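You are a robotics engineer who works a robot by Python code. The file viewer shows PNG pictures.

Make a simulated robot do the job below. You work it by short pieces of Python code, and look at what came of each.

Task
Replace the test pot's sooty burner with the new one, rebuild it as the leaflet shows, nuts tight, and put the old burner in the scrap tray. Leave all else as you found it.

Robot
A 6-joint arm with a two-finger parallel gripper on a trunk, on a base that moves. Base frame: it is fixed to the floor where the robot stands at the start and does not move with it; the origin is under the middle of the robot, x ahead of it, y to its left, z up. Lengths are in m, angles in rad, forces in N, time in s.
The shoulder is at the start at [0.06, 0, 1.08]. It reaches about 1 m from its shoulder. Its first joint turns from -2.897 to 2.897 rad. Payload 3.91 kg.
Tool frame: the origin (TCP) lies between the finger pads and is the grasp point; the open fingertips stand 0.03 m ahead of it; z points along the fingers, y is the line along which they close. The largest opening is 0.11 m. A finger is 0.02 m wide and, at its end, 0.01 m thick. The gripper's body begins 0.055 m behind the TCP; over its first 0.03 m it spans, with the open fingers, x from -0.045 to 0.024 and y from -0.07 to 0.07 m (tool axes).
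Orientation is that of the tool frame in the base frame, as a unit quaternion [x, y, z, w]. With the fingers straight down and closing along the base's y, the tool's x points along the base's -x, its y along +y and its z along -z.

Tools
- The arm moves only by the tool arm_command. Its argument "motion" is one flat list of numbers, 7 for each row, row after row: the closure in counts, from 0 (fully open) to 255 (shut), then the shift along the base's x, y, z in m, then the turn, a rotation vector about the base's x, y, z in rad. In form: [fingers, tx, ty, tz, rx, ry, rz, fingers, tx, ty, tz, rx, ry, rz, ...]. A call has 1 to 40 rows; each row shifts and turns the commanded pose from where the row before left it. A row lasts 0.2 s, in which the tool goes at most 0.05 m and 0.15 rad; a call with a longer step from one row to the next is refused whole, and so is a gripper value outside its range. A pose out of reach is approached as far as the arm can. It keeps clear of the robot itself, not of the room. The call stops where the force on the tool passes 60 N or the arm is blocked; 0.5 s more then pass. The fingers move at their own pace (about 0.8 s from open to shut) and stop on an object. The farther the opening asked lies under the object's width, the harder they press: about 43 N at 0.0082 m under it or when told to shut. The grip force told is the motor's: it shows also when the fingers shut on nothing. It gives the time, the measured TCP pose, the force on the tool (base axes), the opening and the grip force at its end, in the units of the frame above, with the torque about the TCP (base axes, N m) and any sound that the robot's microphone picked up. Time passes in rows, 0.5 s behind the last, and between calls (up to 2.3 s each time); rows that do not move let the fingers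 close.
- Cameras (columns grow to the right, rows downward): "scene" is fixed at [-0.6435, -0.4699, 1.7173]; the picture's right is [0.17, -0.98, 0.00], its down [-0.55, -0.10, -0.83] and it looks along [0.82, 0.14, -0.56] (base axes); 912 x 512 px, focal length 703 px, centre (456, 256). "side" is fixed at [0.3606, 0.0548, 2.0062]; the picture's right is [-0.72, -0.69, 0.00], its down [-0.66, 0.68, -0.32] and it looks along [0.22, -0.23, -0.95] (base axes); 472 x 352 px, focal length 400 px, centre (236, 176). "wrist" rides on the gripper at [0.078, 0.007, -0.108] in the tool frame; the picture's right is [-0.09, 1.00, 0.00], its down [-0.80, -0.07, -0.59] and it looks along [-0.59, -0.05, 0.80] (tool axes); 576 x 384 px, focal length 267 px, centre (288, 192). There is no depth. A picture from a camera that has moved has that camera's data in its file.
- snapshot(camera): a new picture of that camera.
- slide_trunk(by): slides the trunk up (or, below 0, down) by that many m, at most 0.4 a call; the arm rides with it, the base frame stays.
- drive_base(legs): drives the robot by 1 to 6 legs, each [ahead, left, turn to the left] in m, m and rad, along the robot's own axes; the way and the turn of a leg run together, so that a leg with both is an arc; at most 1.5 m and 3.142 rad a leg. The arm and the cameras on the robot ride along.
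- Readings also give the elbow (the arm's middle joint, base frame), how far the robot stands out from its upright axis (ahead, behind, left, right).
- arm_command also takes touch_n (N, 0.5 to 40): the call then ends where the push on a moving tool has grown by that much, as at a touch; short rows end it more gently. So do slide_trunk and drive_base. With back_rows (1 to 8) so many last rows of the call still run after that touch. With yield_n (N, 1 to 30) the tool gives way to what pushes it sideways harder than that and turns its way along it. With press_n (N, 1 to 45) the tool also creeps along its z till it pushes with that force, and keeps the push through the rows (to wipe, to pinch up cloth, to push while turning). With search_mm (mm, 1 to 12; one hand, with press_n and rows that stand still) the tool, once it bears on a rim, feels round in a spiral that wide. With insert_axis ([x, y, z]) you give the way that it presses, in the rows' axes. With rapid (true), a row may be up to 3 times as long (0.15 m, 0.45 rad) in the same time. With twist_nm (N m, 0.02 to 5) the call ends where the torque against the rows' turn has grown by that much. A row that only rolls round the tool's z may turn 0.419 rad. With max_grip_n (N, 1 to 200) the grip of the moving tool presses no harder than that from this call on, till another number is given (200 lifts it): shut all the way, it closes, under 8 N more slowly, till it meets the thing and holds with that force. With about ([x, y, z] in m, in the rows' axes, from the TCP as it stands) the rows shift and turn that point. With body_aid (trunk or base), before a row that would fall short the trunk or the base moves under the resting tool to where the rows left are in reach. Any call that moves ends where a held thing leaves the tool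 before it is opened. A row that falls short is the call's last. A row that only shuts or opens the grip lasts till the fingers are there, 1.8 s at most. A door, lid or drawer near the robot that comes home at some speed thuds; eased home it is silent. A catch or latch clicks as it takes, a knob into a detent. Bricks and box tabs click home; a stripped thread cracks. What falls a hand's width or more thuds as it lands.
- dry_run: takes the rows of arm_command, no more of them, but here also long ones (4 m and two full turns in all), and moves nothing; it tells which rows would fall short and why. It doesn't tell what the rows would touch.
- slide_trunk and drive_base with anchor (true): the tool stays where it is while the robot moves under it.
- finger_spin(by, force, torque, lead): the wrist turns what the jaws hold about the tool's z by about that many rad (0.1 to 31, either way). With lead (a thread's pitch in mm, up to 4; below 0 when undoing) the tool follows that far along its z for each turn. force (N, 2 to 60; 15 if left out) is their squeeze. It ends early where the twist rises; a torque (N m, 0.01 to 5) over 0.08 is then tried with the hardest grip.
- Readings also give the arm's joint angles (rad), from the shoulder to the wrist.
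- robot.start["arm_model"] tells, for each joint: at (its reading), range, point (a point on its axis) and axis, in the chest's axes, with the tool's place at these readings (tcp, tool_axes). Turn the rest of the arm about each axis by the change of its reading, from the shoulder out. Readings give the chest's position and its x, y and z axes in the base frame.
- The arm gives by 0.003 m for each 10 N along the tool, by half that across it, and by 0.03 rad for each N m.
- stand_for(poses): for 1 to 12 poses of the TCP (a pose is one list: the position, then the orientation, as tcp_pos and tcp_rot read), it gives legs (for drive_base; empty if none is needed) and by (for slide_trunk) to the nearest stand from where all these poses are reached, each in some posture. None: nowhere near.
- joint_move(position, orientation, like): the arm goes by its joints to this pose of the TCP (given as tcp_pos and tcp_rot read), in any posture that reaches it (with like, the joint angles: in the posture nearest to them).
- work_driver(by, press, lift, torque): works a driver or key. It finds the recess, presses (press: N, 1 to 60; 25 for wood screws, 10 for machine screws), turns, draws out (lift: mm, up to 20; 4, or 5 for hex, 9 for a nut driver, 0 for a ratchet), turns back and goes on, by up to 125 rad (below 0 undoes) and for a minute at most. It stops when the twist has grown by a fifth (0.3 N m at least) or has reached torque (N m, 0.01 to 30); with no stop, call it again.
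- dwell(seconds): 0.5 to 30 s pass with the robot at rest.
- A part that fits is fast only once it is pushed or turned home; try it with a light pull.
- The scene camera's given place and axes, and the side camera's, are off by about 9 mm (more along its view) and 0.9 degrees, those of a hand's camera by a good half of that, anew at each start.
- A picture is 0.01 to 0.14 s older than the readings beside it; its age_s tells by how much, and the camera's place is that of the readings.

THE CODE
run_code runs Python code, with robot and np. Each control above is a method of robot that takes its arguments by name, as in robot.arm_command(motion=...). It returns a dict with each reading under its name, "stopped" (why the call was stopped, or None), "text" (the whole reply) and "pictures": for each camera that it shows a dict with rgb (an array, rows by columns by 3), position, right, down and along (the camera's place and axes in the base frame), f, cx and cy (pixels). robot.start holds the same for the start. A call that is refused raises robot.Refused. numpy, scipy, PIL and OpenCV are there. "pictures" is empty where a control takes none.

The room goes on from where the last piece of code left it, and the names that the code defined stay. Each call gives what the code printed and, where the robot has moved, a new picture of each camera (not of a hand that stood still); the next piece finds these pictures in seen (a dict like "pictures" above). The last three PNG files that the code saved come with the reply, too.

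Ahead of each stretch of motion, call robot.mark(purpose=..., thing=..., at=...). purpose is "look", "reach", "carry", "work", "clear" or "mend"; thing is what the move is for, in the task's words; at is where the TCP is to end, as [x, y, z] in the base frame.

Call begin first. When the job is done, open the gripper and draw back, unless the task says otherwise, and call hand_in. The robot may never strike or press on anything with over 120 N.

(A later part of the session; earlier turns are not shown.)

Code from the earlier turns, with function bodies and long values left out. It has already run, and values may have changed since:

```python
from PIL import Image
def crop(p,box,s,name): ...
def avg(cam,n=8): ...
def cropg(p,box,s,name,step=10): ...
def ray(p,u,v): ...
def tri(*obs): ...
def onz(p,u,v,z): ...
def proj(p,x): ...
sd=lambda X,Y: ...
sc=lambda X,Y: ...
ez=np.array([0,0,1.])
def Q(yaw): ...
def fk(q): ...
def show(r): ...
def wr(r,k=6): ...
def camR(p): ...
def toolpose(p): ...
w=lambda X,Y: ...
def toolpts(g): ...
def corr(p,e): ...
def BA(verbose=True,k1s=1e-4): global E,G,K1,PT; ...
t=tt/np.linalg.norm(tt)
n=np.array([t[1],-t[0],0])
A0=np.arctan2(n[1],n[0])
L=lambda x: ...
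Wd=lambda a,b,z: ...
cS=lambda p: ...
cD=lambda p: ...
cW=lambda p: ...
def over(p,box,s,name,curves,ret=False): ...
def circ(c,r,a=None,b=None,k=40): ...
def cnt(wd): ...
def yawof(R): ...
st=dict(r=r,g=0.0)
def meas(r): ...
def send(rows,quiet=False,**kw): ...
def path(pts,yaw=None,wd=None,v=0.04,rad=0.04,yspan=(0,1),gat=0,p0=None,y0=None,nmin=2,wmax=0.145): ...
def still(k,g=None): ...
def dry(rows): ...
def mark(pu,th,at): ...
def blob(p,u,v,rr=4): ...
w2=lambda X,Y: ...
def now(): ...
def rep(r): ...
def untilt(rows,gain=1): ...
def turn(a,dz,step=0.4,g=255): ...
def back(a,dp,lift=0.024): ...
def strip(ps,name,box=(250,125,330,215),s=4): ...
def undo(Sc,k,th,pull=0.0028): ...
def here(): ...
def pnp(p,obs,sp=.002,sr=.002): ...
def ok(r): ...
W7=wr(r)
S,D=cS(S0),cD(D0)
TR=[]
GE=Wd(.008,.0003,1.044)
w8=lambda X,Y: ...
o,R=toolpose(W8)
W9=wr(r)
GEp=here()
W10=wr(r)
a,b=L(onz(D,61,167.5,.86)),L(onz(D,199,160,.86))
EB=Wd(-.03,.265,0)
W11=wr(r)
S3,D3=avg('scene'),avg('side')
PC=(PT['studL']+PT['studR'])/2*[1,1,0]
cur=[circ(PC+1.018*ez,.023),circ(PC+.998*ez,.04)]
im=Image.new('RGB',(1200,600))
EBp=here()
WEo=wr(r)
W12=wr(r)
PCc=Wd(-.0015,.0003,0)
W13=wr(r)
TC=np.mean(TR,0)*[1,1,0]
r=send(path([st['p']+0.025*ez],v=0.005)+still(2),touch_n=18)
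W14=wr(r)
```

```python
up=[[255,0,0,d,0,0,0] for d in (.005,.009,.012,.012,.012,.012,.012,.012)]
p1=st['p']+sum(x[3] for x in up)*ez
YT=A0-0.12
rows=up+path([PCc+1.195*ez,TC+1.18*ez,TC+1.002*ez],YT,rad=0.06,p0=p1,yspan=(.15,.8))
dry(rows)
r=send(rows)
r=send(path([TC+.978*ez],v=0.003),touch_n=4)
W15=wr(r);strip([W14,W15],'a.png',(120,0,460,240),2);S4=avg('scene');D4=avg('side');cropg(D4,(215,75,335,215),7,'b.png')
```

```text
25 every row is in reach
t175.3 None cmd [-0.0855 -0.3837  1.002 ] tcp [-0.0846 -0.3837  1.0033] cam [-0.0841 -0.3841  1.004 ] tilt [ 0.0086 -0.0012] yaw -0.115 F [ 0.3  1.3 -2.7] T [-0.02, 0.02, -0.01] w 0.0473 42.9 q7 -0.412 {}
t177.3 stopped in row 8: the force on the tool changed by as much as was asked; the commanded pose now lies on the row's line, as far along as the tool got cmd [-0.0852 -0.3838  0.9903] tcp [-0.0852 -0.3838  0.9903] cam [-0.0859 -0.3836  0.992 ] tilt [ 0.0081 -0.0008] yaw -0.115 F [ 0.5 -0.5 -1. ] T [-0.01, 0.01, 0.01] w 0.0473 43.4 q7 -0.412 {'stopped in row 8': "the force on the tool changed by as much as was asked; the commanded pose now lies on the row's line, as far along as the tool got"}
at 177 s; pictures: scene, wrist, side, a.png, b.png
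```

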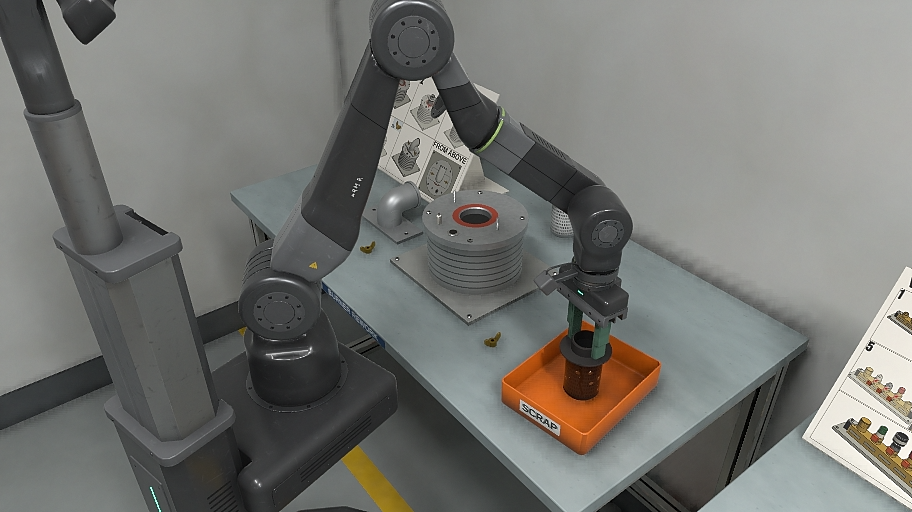

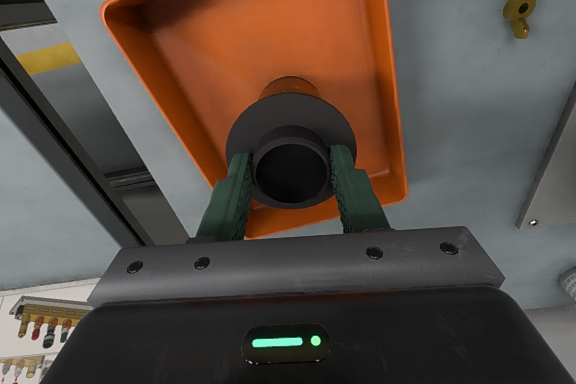

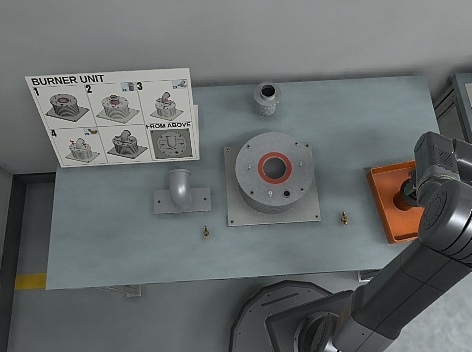

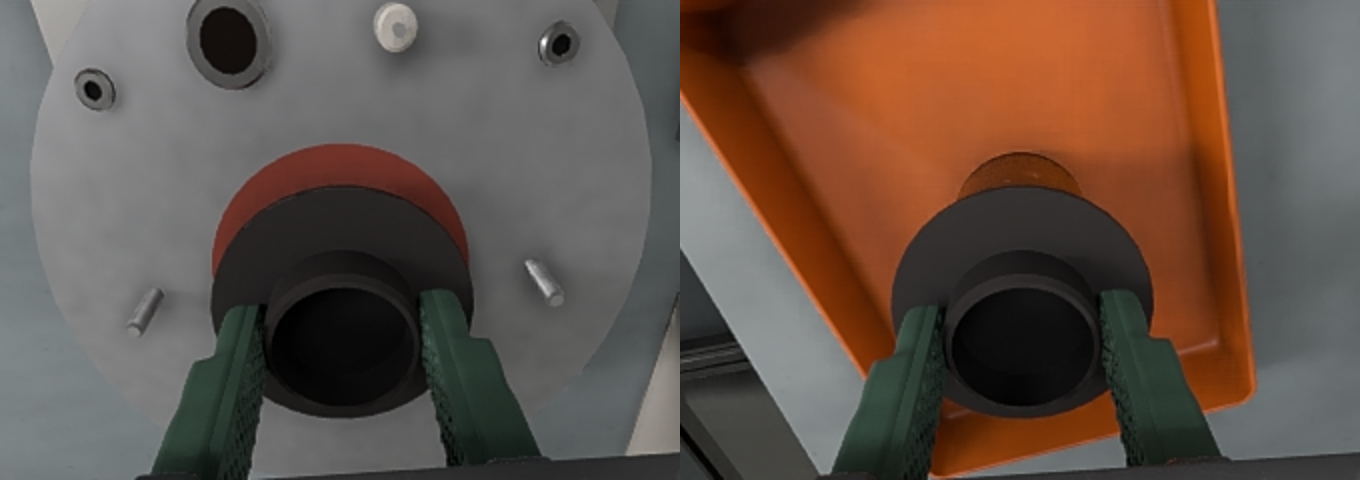

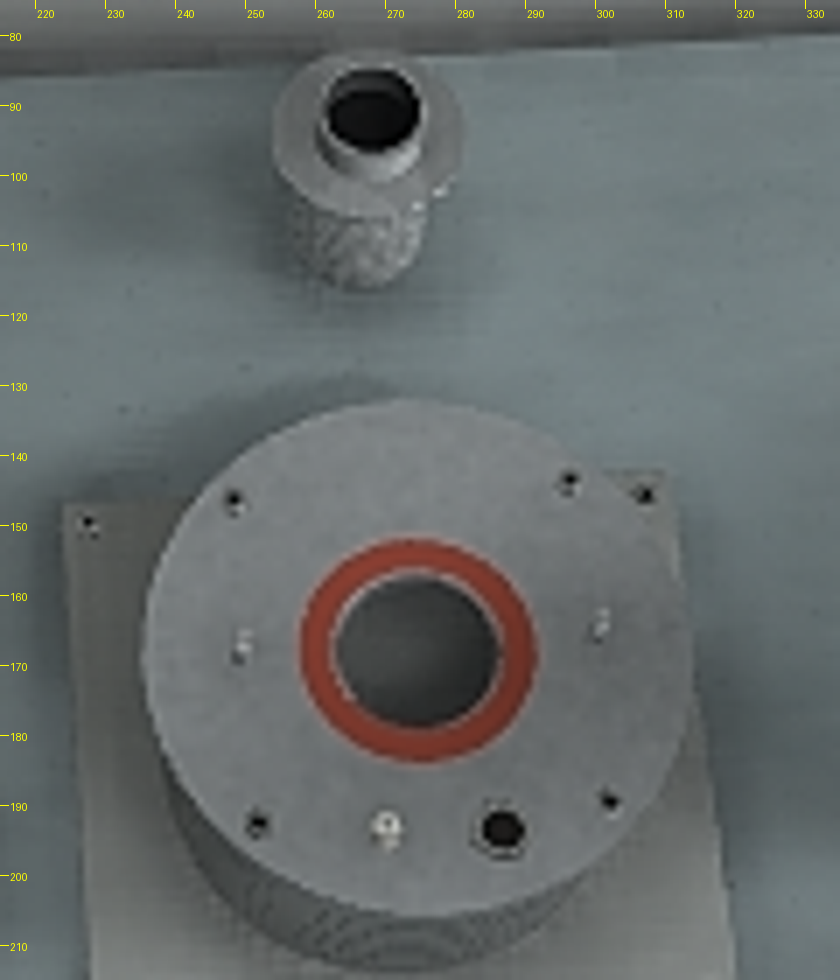

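```python
x,e=tri((S,*sc(936,194)),(D,*sd(373,110)),(cW(W7),25.5,212.5));print(L(x),e,L(PT['newtop']))
NB=(x+PT['newtop'])/2*[1,1,0]
st['p']=here()
mark('clear','sooty burner',st['p']+.05*ez)
r=send(still(1,cnt(.066)),quiet=True)
mark('reach','new burner',NB+.988*ez)
rows=untilt(path([st['p']*[1,1,0]+1.09*ez,NB+1.07*ez,NB+1.018*ez],A0,rad=0.05,v=.045,yspan=(.15,.85)),.4);dry(rows)
r=send(rows)
W16=wr(r);cur=[circ(NB+.971*ez,.024),circ(NB+.953*ez,.0415)];over(cW(W16),(160,40,420,240),4,'a.png',cur)
```

```text
[ 0.2527 -0.0063  0.9686] [0.0025, 0.0013, 0.0035] [ 0.2527 -0.0068  0.9714]
16 every row is in reach
t182.1 None cmd [ 0.2527 -0.0065  1.018 ] tcp [ 0.2524 -0.0042  1.0175] cam [ 0.2532 -0.0042  1.0182] tilt [0.0009 0.0032] yaw -0.004 F [ 0.4  0.3 -0.1] T [0.01, 0.0, 0.0] w 0.0663 0.1 q7 0.218 {}
at 182 s; pictures: scene, wrist, side, a.png
```

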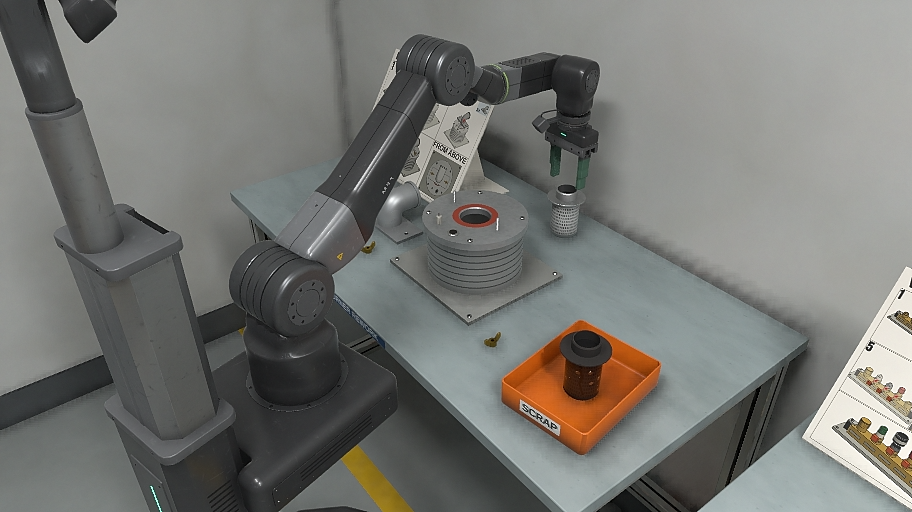

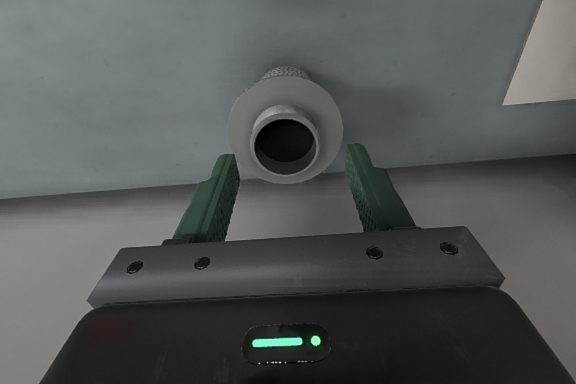

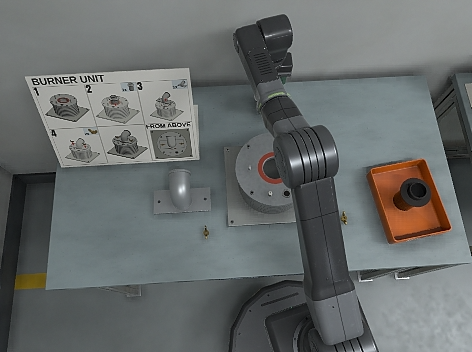

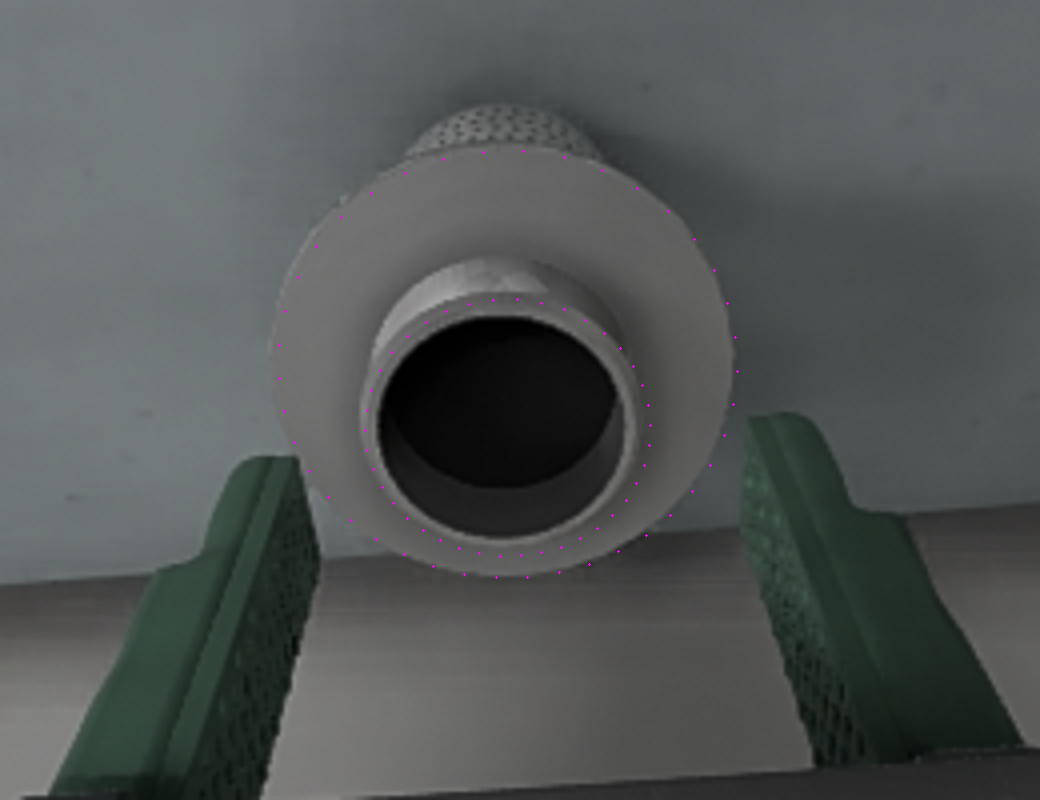

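```python
st['p']=here();NBc=NB-.0007*n-.001*t
r=send(path([NBc+.988*ez],v=.012)+still(1)+still(1,255));W17=wr(r)
assert .046<r['grip_width']<.049
mark('carry','new burner',PCc+1.031*ez)
rows=path([NBc+1.06*ez,NBc-.03*n+1.19*ez,PCc+1.19*ez,PCc+1.135*ez],rad=0.05,v=.035);dry(rows)
r=send(rows)
W18=wr(r);S5=avg('scene');strip([W14,W18],'a.png',(120,0,460,240),2)
o,R=toolpose(W18)
over(cS(S5),(425,130,525,245),8,'b.png',[circ(PCc+.993*ez,.0325),circ(o+R@[0,0,.128],.031)])
```

```text
t184.3 None cmd [ 0.252  -0.0075  0.988 ] tcp [ 0.2528 -0.0092  0.9877] cam [ 0.2526 -0.0084  0.9882] tilt [-0.0019  0.0034] yaw -0.005 F [ 0.8 -0.1 -0.8] T [-0.04, -0.03, 0.02] w 0.0459 42.7 q7 0.213 {'mean force': [0.14, -0.08, 0.06]}
Traceback (most recent call last):
  File "code31", line 4, in <module>
    assert .046<r['grip_width']<.049
           ^^^^^^^^^^^^^^^^^^^^^^^^^
AssertionError
at 184 s; pictures: scene, wrist, side
```

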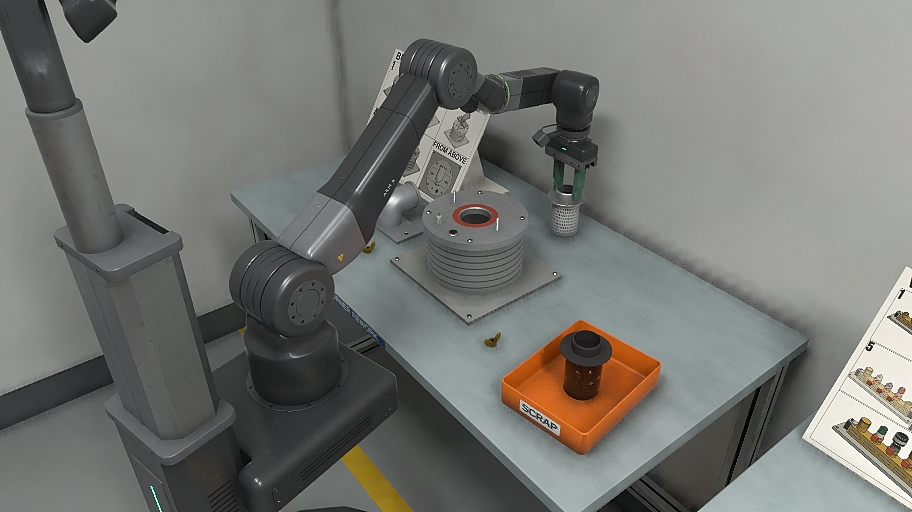

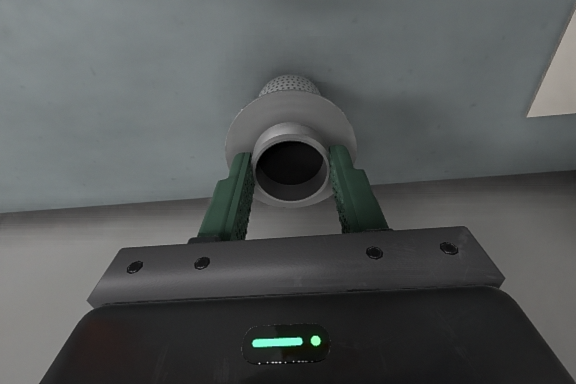

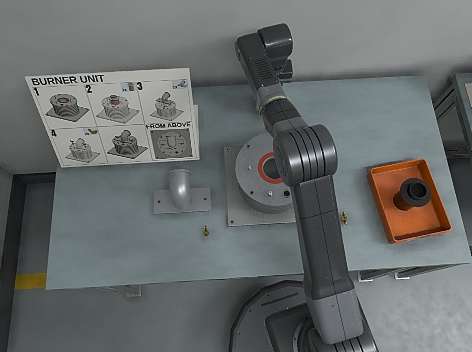

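```python
mark('carry','new burner',PCc+1.031*ez)
rows=path([NBc+1.06*ez,NBc-.03*n+1.19*ez,PCc+1.19*ez,PCc+1.135*ez],rad=0.05,v=.035)
d=robot.dry_run(motion=np.array(rows).ravel().tolist())['text'];print(d);assert 'every row' in d
r=send(rows)
W18=wr(r);S5=avg('scene');strip([W14,W18],'a.png',(120,0,460,240),2)
o,R=toolpose(W18)
over(cS(S5),(425,130,525,245),8,'b.png',[circ(PCc+.993*ez,.0325),circ(o+R@[0,0,.128],.031)])
```

```text
every row is in reach
t188.0 None cmd [-0.0015  0.0003  1.135 ] tcp [-0.0006 -0.0024  1.1366] cam [-0.0012 -0.0031  1.1366] tilt [-0.003   0.0042] yaw -0.005 F [ 0.3 -0.6 -1.4] T [0.0, 0.02, -0.01] w 0.0459 43.3 q7 0.34 {}
at 188 s; pictures: scene, wrist, side, a.png, b.png
```

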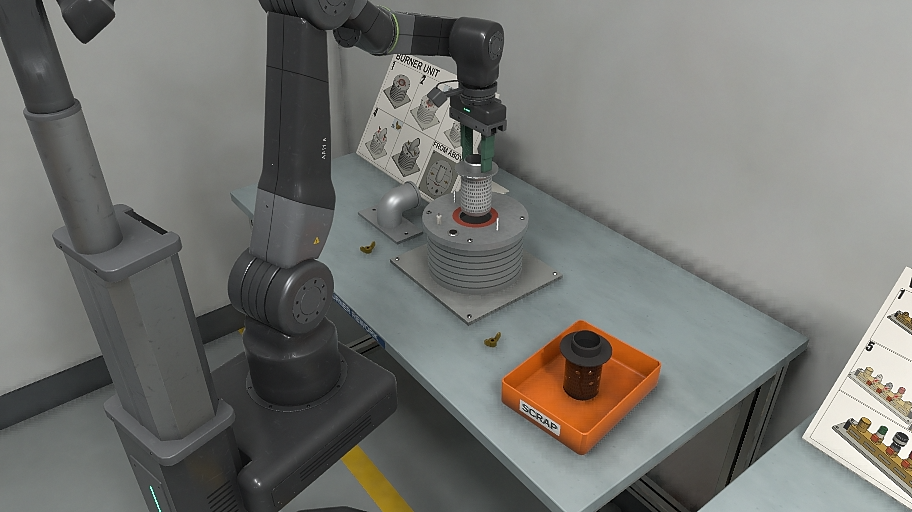

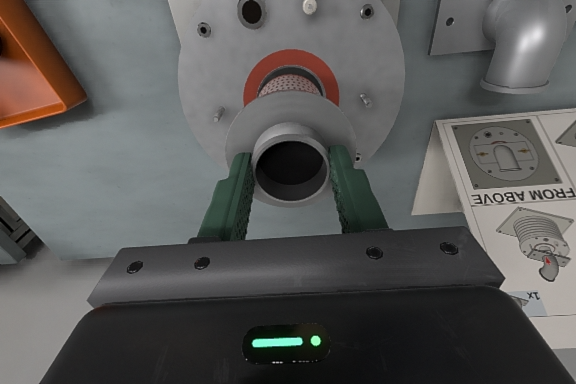

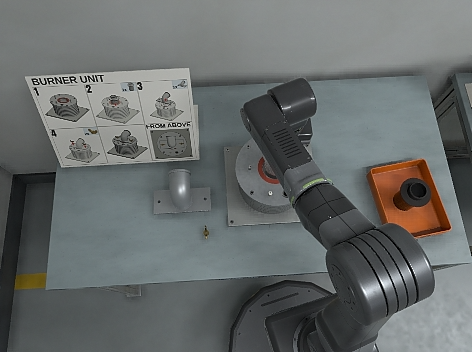

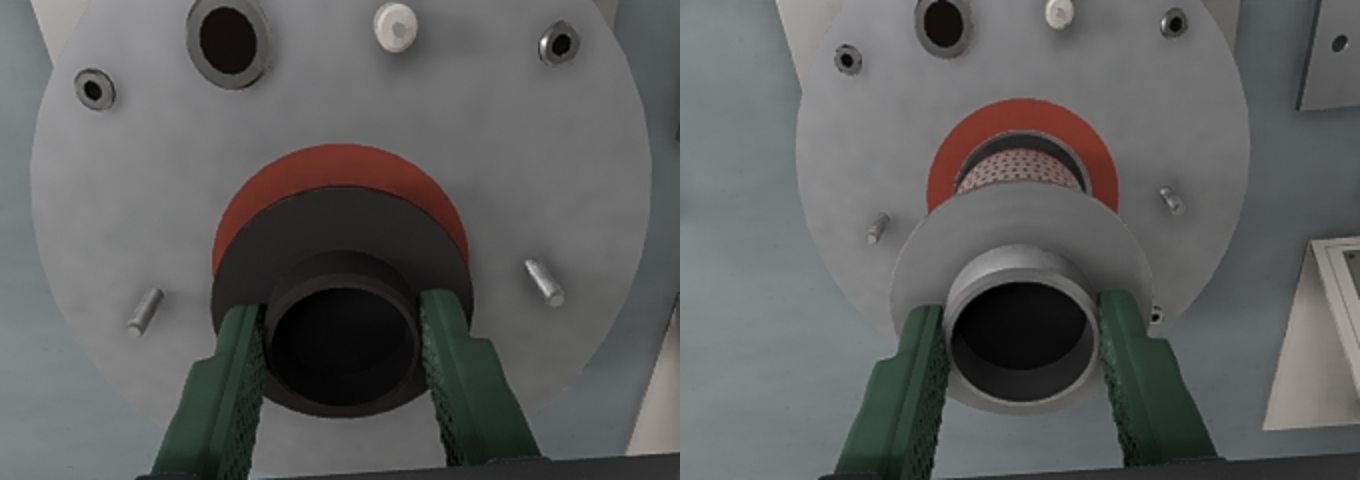

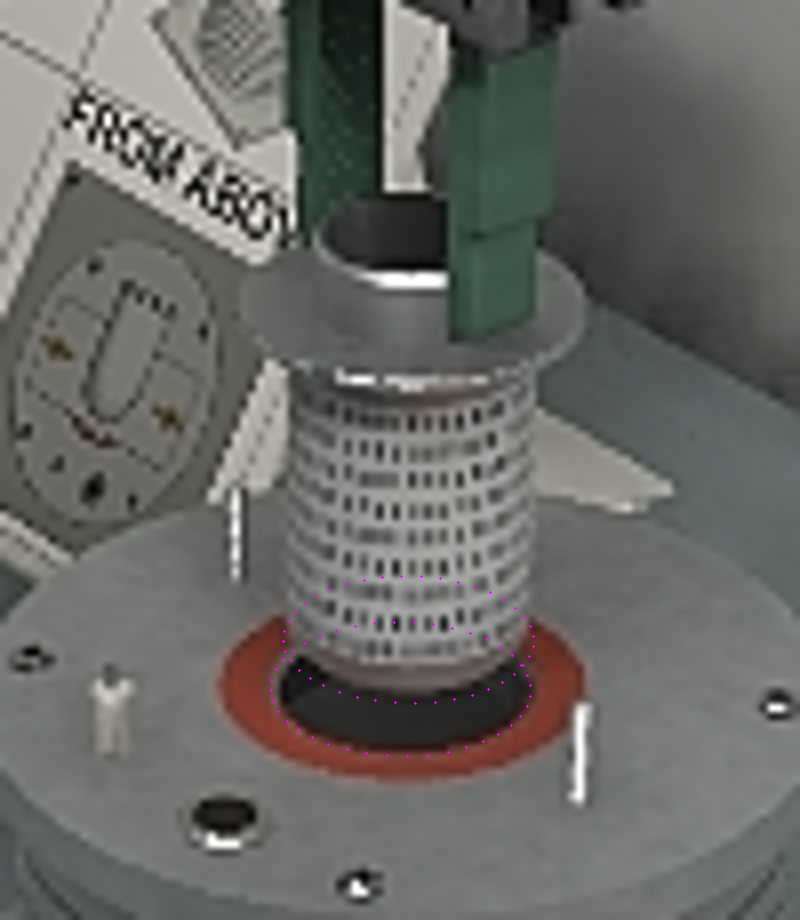

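```python
p=st['p']+.0021*t+.0005*n
rows=[[255,*(.0021*t+.0005*n-.005*ez),0,0,0]]+[[255,0,0,-.005,0,0,0]]*18+[[255,0,0,-.0025,0,0,0]]*7
r=send(rows,touch_n=6)
W19=wr(r);strip([W13,W19],'a.png',(120,0,460,240),2);cropg(avg('scene'),(400,100,540,260),6,'b.png')
```

```text
t193.4 stopped in row 25: the force on the tool changed by as much as was asked; the commanded pose now lies on the row's line, as far along as the tool got cmd [-0.0017  0.0013  1.0316] tcp [-0.0017  0.0013  1.0316] cam [-0.002   0.001   1.0321] tilt [0.0019 0.0035] yaw -0.005 F [-0.1  0.1 -0.5] T [-0.06, -0.01, -0.02] w 0.0459 42.6 q7 0.347 {'stopped in row 25': "the force on the tool changed by as much as was asked; the commanded pose now lies on the row's line, as far along as the tool got"}
at 193 s; pictures: scene, wrist, side, a.png, b.png
```

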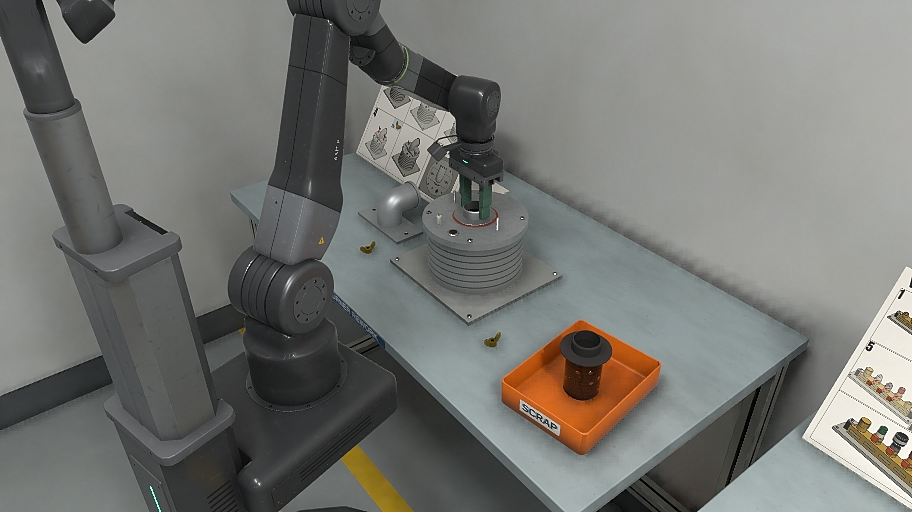

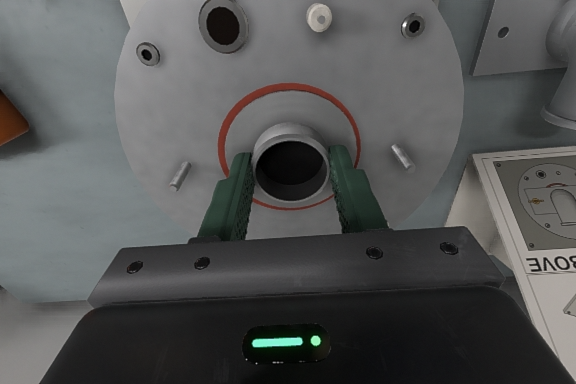

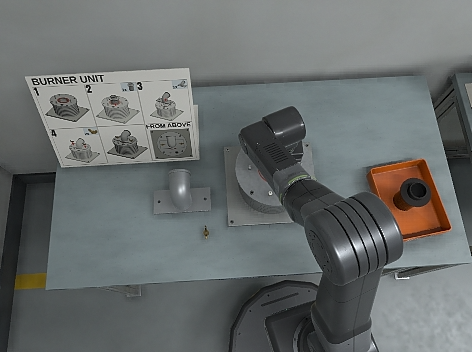

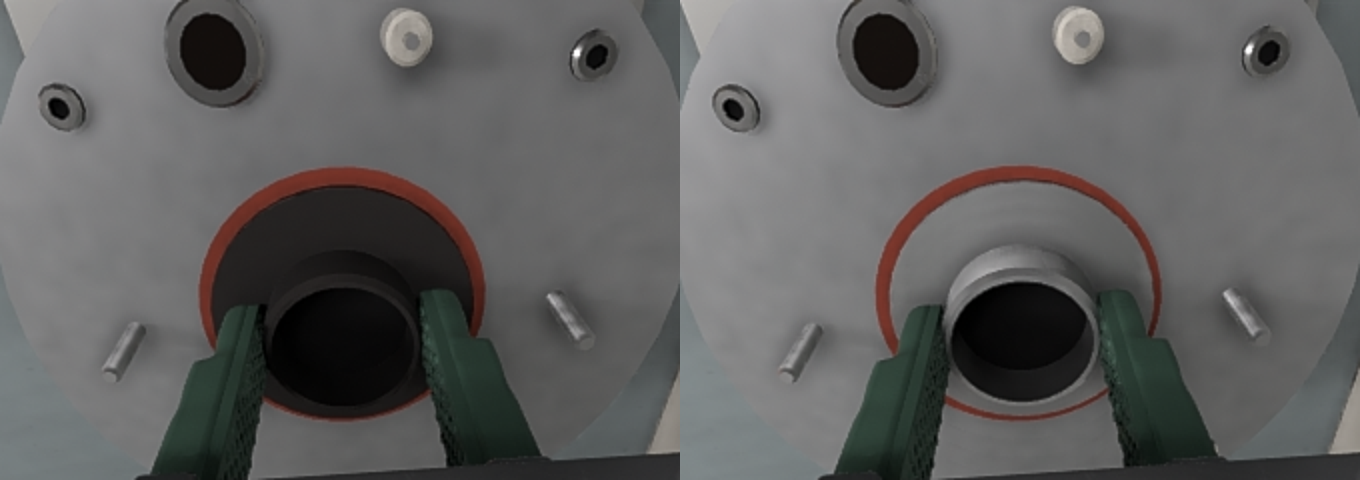

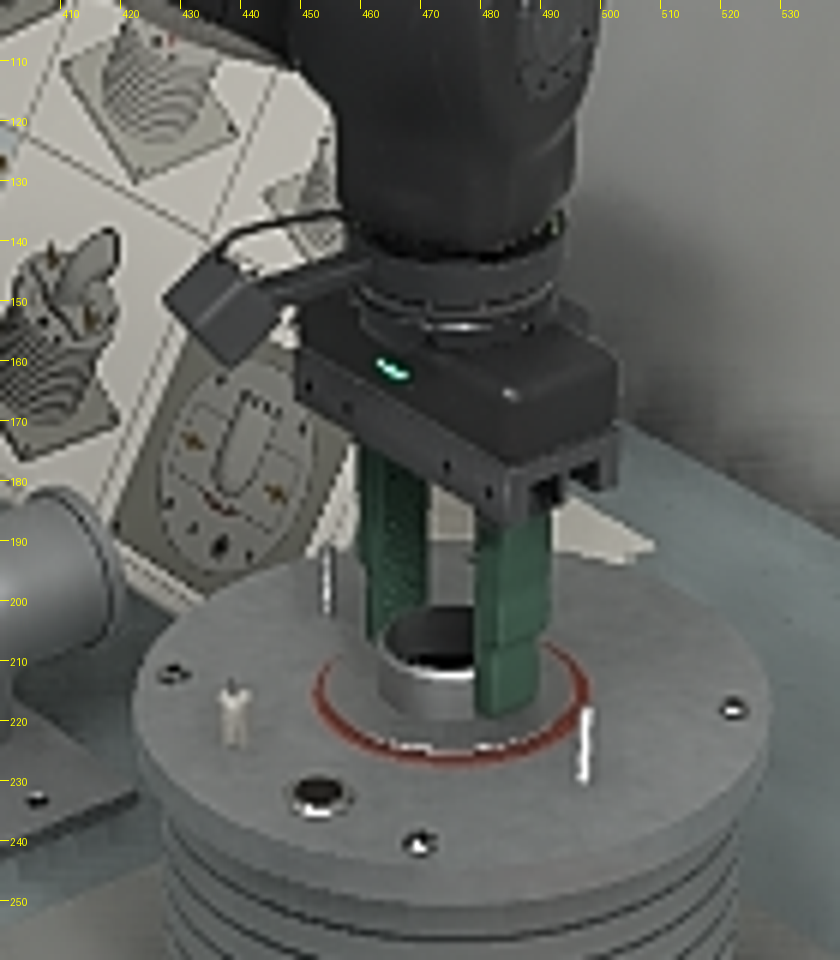

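```python
st['p']=here()
r=send([[255,*(.0016*n-.0014*t),0,0,0]]+still(1)+still(1,cnt(.066)));W20=wr(r)
st['p']=here();st['yaw']=A0-.005
mark('reach','elbow',EBp)
r=send(untilt(path([PCc+1.11*ez,EBp*[1,1,0]+1.11*ez,EBp+.012*ez],A0+.002,wd=.076,gat=.1,rad=0.05,yspan=(.1,.8)),.4))
W21=wr(r);strip([W13,W20],'a.png',(120,0,460,240),2);strip([WEo,W21],'b.png',(120,0,460,240),2)
```

```text
t194.4 None cmd [-0.0003 -0.0003  1.0319] tcp [ 0.0001 -0.0005  1.0327] cam [0.0001 0.     1.0326] tilt [-0.0014  0.0024] yaw -0.001 F [0.2 0.3 0.2] T [0.02, 0.02, 0.0] w 0.066 0.1 q7 0.34 {'mean force': [-0.13, 0.2, -0.61]}
t198.3 None cmd [-0.0305  0.267   0.9191] tcp [-0.0295  0.2662  0.9197] cam [-0.0308  0.2654  0.9189] tilt [ 0.0006 -0.001 ] yaw 0.004 F [-0.2 -0.2  0.7] T [0.0, -0.02, -0.01] w 0.076 0.1 q7 0.813 {}
at 198 s; pictures: scene, wrist, side, a.png, b.png
```

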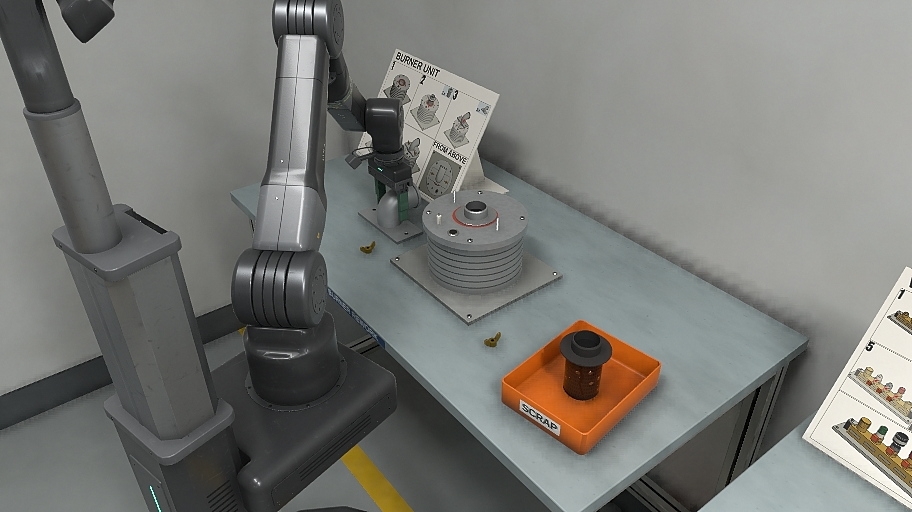

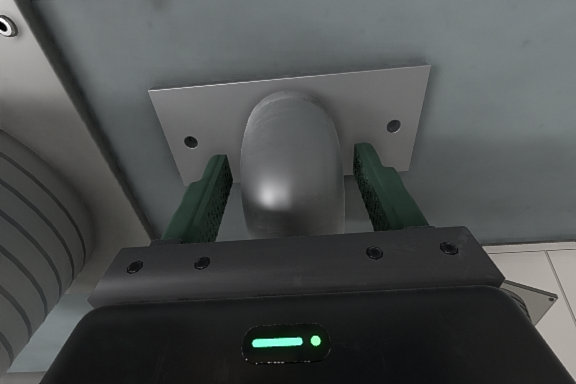

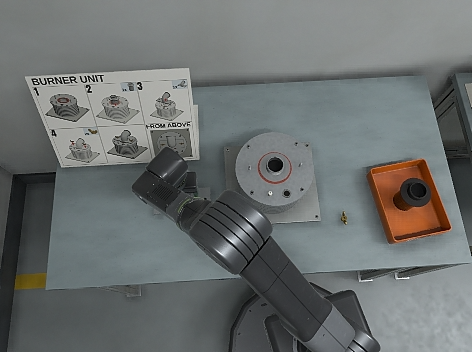

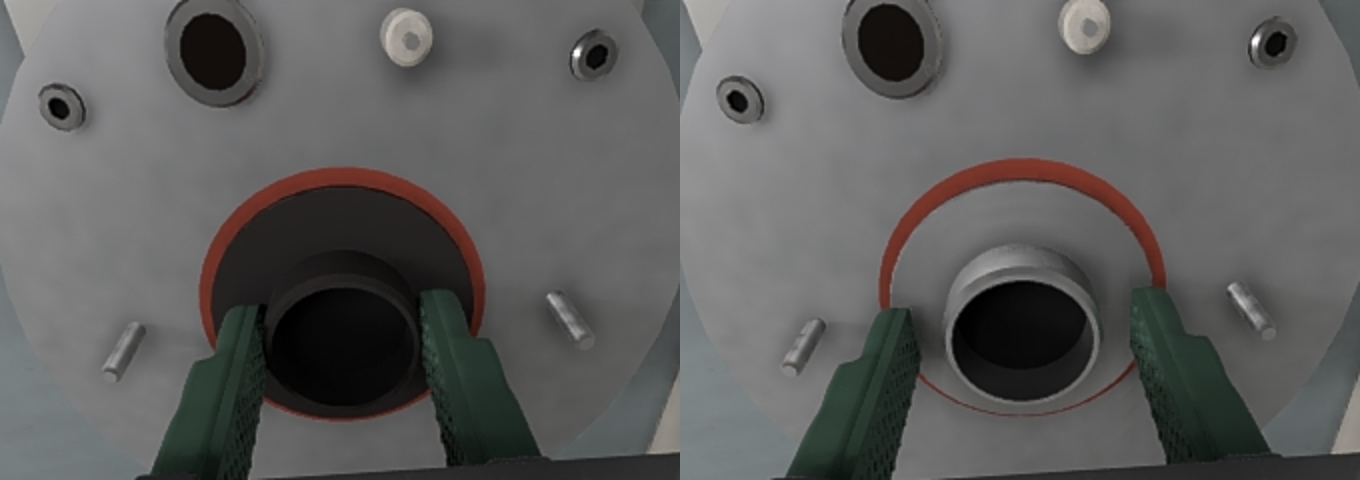

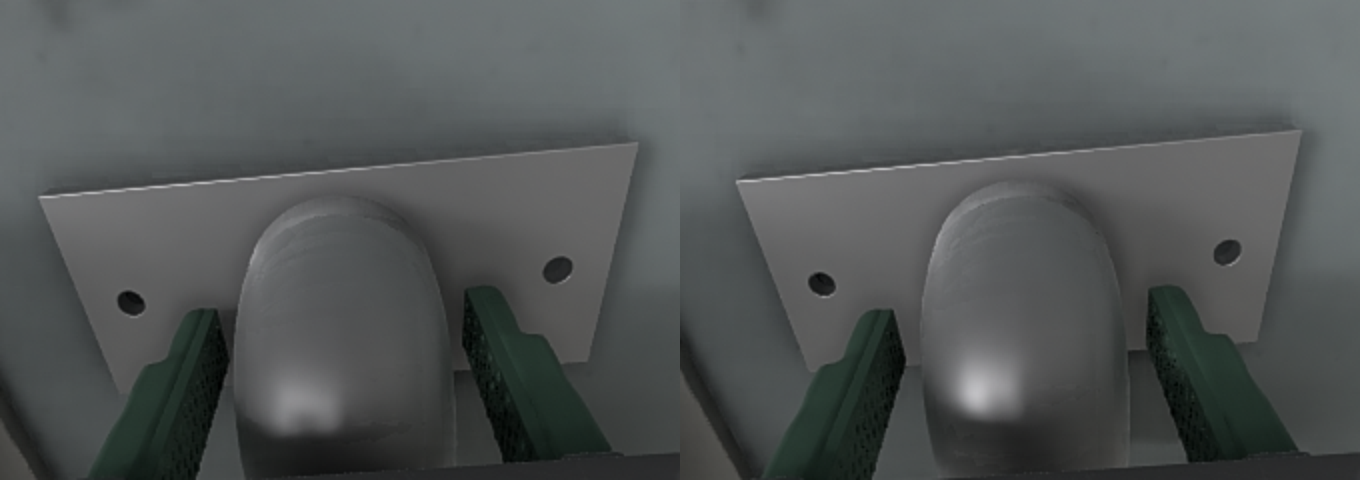

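```python
st['p']=here()
r=send(path([EBp],v=.008)+still(1,255));W22=wr(r)
assert .055<r['grip_width']<.06
mark('carry','elbow',GEp)
r=send(path([EBp*[1,1,0]+1.115*ez,GEp*[1,1,0]+1.115*ez,GEp+.027*ez],rad=0.04))
W23=wr(r);print(L(GEp))
strip([W9,W22,W23],'a.png',(120,0,460,240),1);cropg(W23,(140,0,440,200),4,'b.png',20);cropg(avg('scene'),(400,100,540,260),6,'c.png')
```

```text
t200.1 None cmd [-0.0305  0.267   0.9071] tcp [-0.0304  0.2673  0.9069] cam [-0.0311  0.2673  0.9062] tilt [-0.0021 -0.0022] yaw 0.004 F [ 0.3 -1.2  0.2] T [-0.1, 0.07, 0.02] w 0.0577 43.1 q7 0.817 {}
t204.3 None cmd [ 0.0075 -0.0007  1.071 ] tcp [0.0085 0.0023 1.0707] cam [0.0082 0.0025 1.0698] tilt [-0.0001  0.002 ] yaw 0.002 F [ 0.3  0.1 -2.5] T [0.02, 0.05, -0.02] w 0.0577 43.2 q7 0.333 {}
[ 0.0075 -0.0007  1.044 ]
at 204 s; pictures: scene, wrist, side, a.png, b.png, c.png
```

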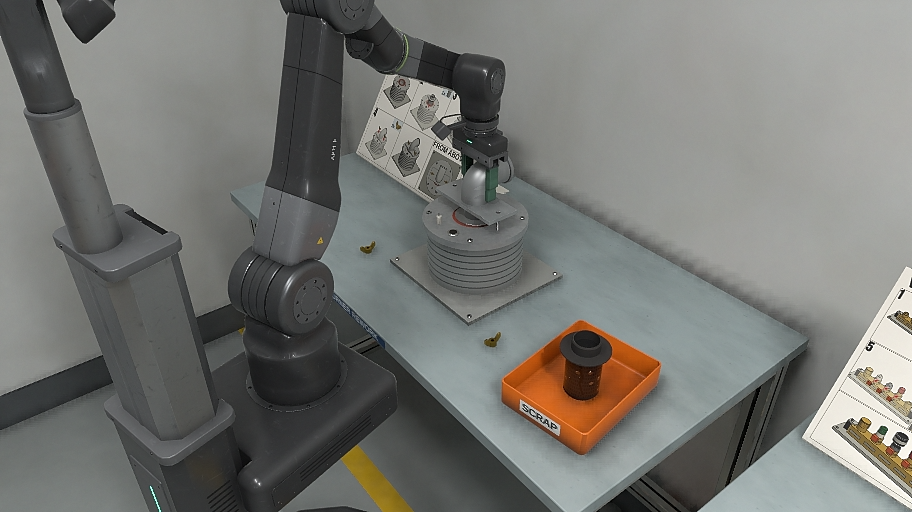

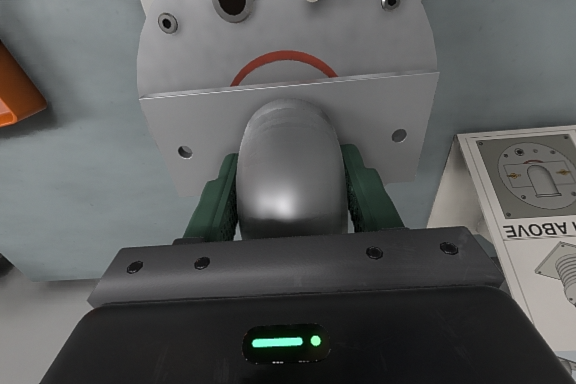

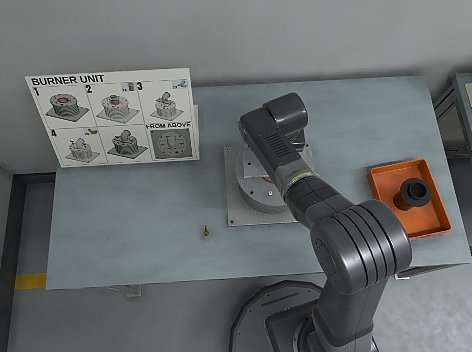

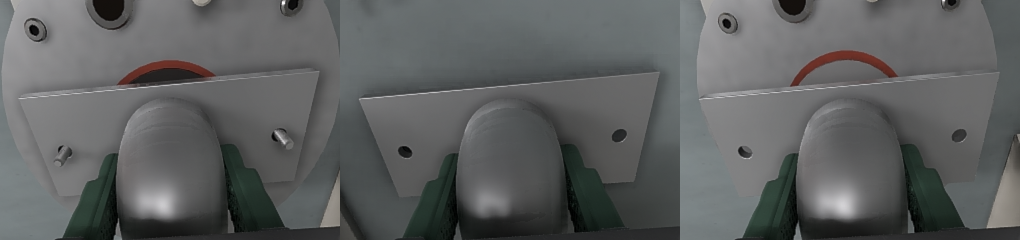

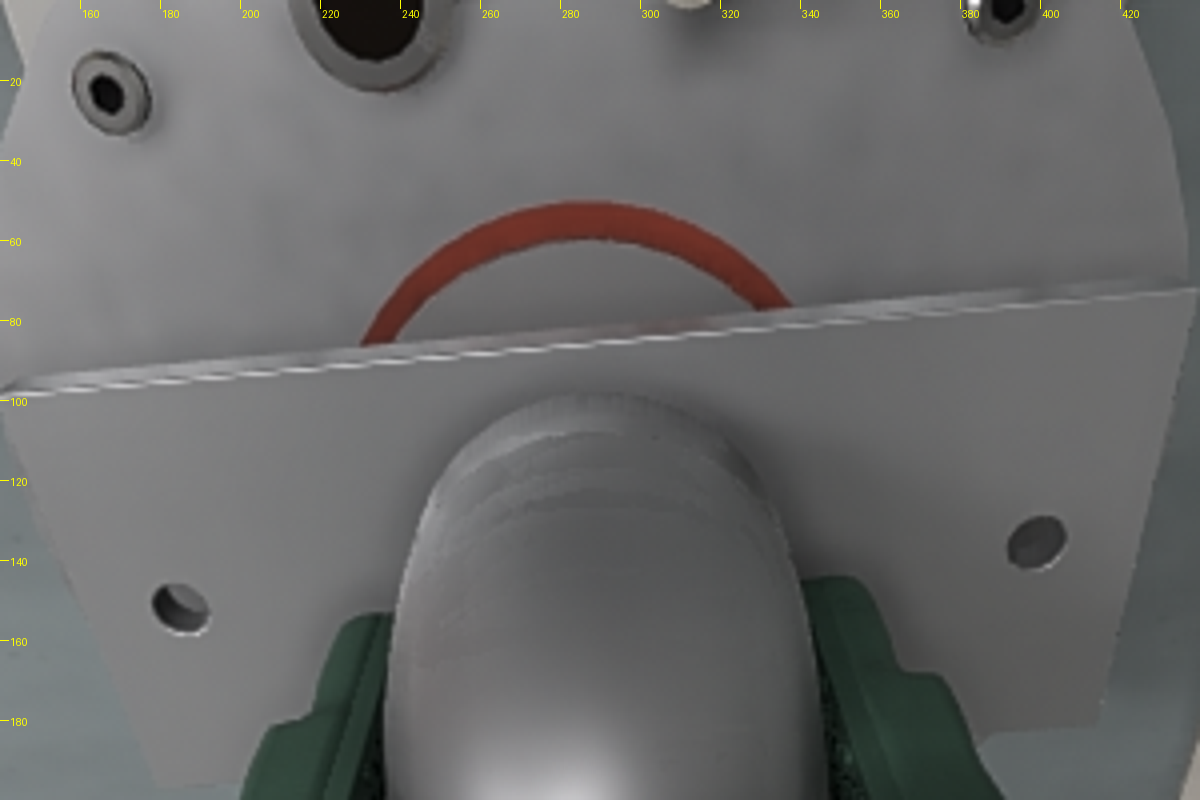

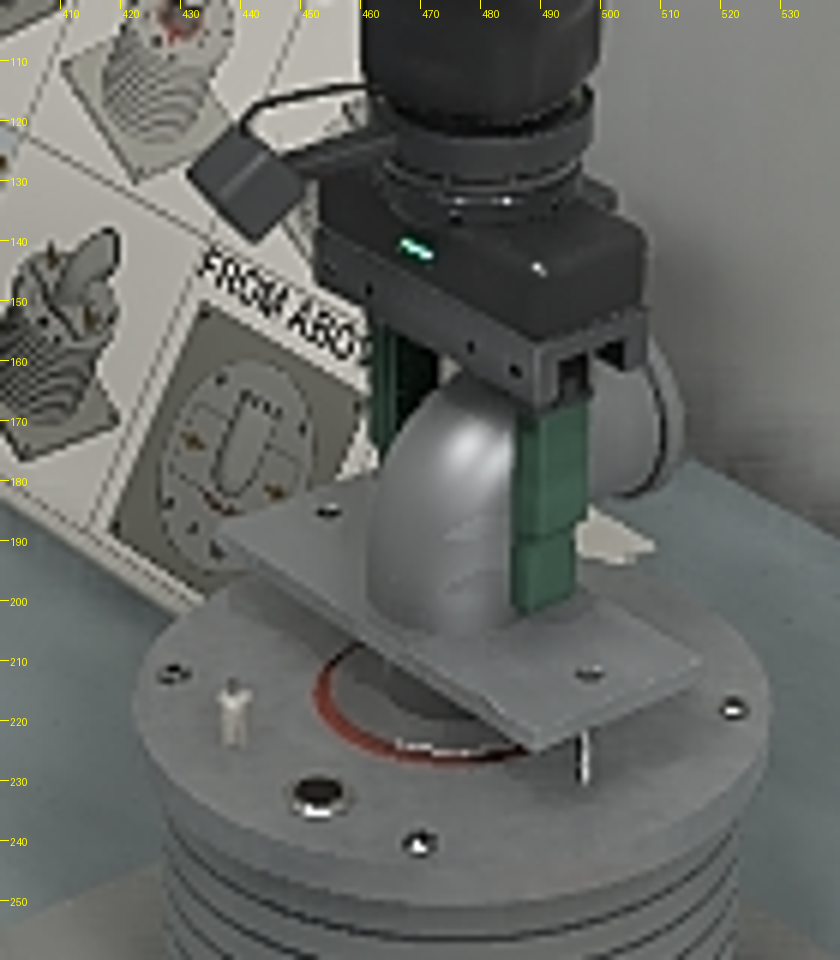

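```python
oa,ca=pnp(W9,dict(lFR=blob(W9,155,30.5,6),lFL=blob(W9,412.5,6.6,6)))
ob,cb=pnp(W23,dict(lFR=blob(W23,166.7,23.7,6),lFL=(392,1.7)))
print(L(oa),L(ob),L(here()))
hol=[w8(181,609),w8(1037,543)]
H=[L(onz(cb,*h,ob[2]-.0395)) for h in hol];print(H,L(PT['studR']),L(PT['studL']))
dv=((oa-ob)+(GEp-here()))/2*[1,1,0];print(dv@n,dv@t)
assert np.linalg.norm(dv)<.004
dv=dv*0.9
rows=[[255,*(dv-.002*ez),0,0,0]]+[[255,0,0,-.0025,0,0,0]]*12
r=send(rows,touch_n=7)
W24=wr(r);strip([W9,W24],'a.png',(120,0,460,240),2);cropg(avg('scene'),(400,100,540,260),6,'c.png')
```

```text
pnp [ 0.0006  0.0002 -0.0012 -0.0002  0.      0.0037] [ 0.1  0.5 -0.1 -0.5]
pnp [ 0.0004 -0.0004 -0.0001 -0.0002  0.0001  0.0035] [ 0.1  0.5 -0.1 -0.5]
[0.008  0.0001 1.0429] [0.0088 0.0025 1.0697] [0.0084 0.0024 1.0702]
[array([ 0.0509, -0.0813,  1.0302]), array([0.0484, 0.0786, 1.0302])] [-0.0006 -0.0673  1.0181] [-0.0011  0.0682  1.0181]
-0.0008245464688652744 -0.002748751798208266
t207.4 stopped in row 13: the force on the tool changed by as much as was asked; the commanded pose now lies on the row's line, as far along as the tool got cmd [ 0.0079 -0.0022  1.0432] tcp [ 0.0079 -0.0022  1.0432] cam [ 0.0068 -0.0014  1.0436] tilt [-0.0006  0.0013] yaw 0.001 F [ 0.2  2.3 -2. ] T [0.07, 0.02, -0.02] w 0.0577 43.4 q7 0.326 {'stopped in row 13': "the force on the tool changed by as much as was asked; the commanded pose now lies on the row's line, as far along as the tool got"}
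at 207 s; pictures: scene, wrist, side, a.png, c.png
```

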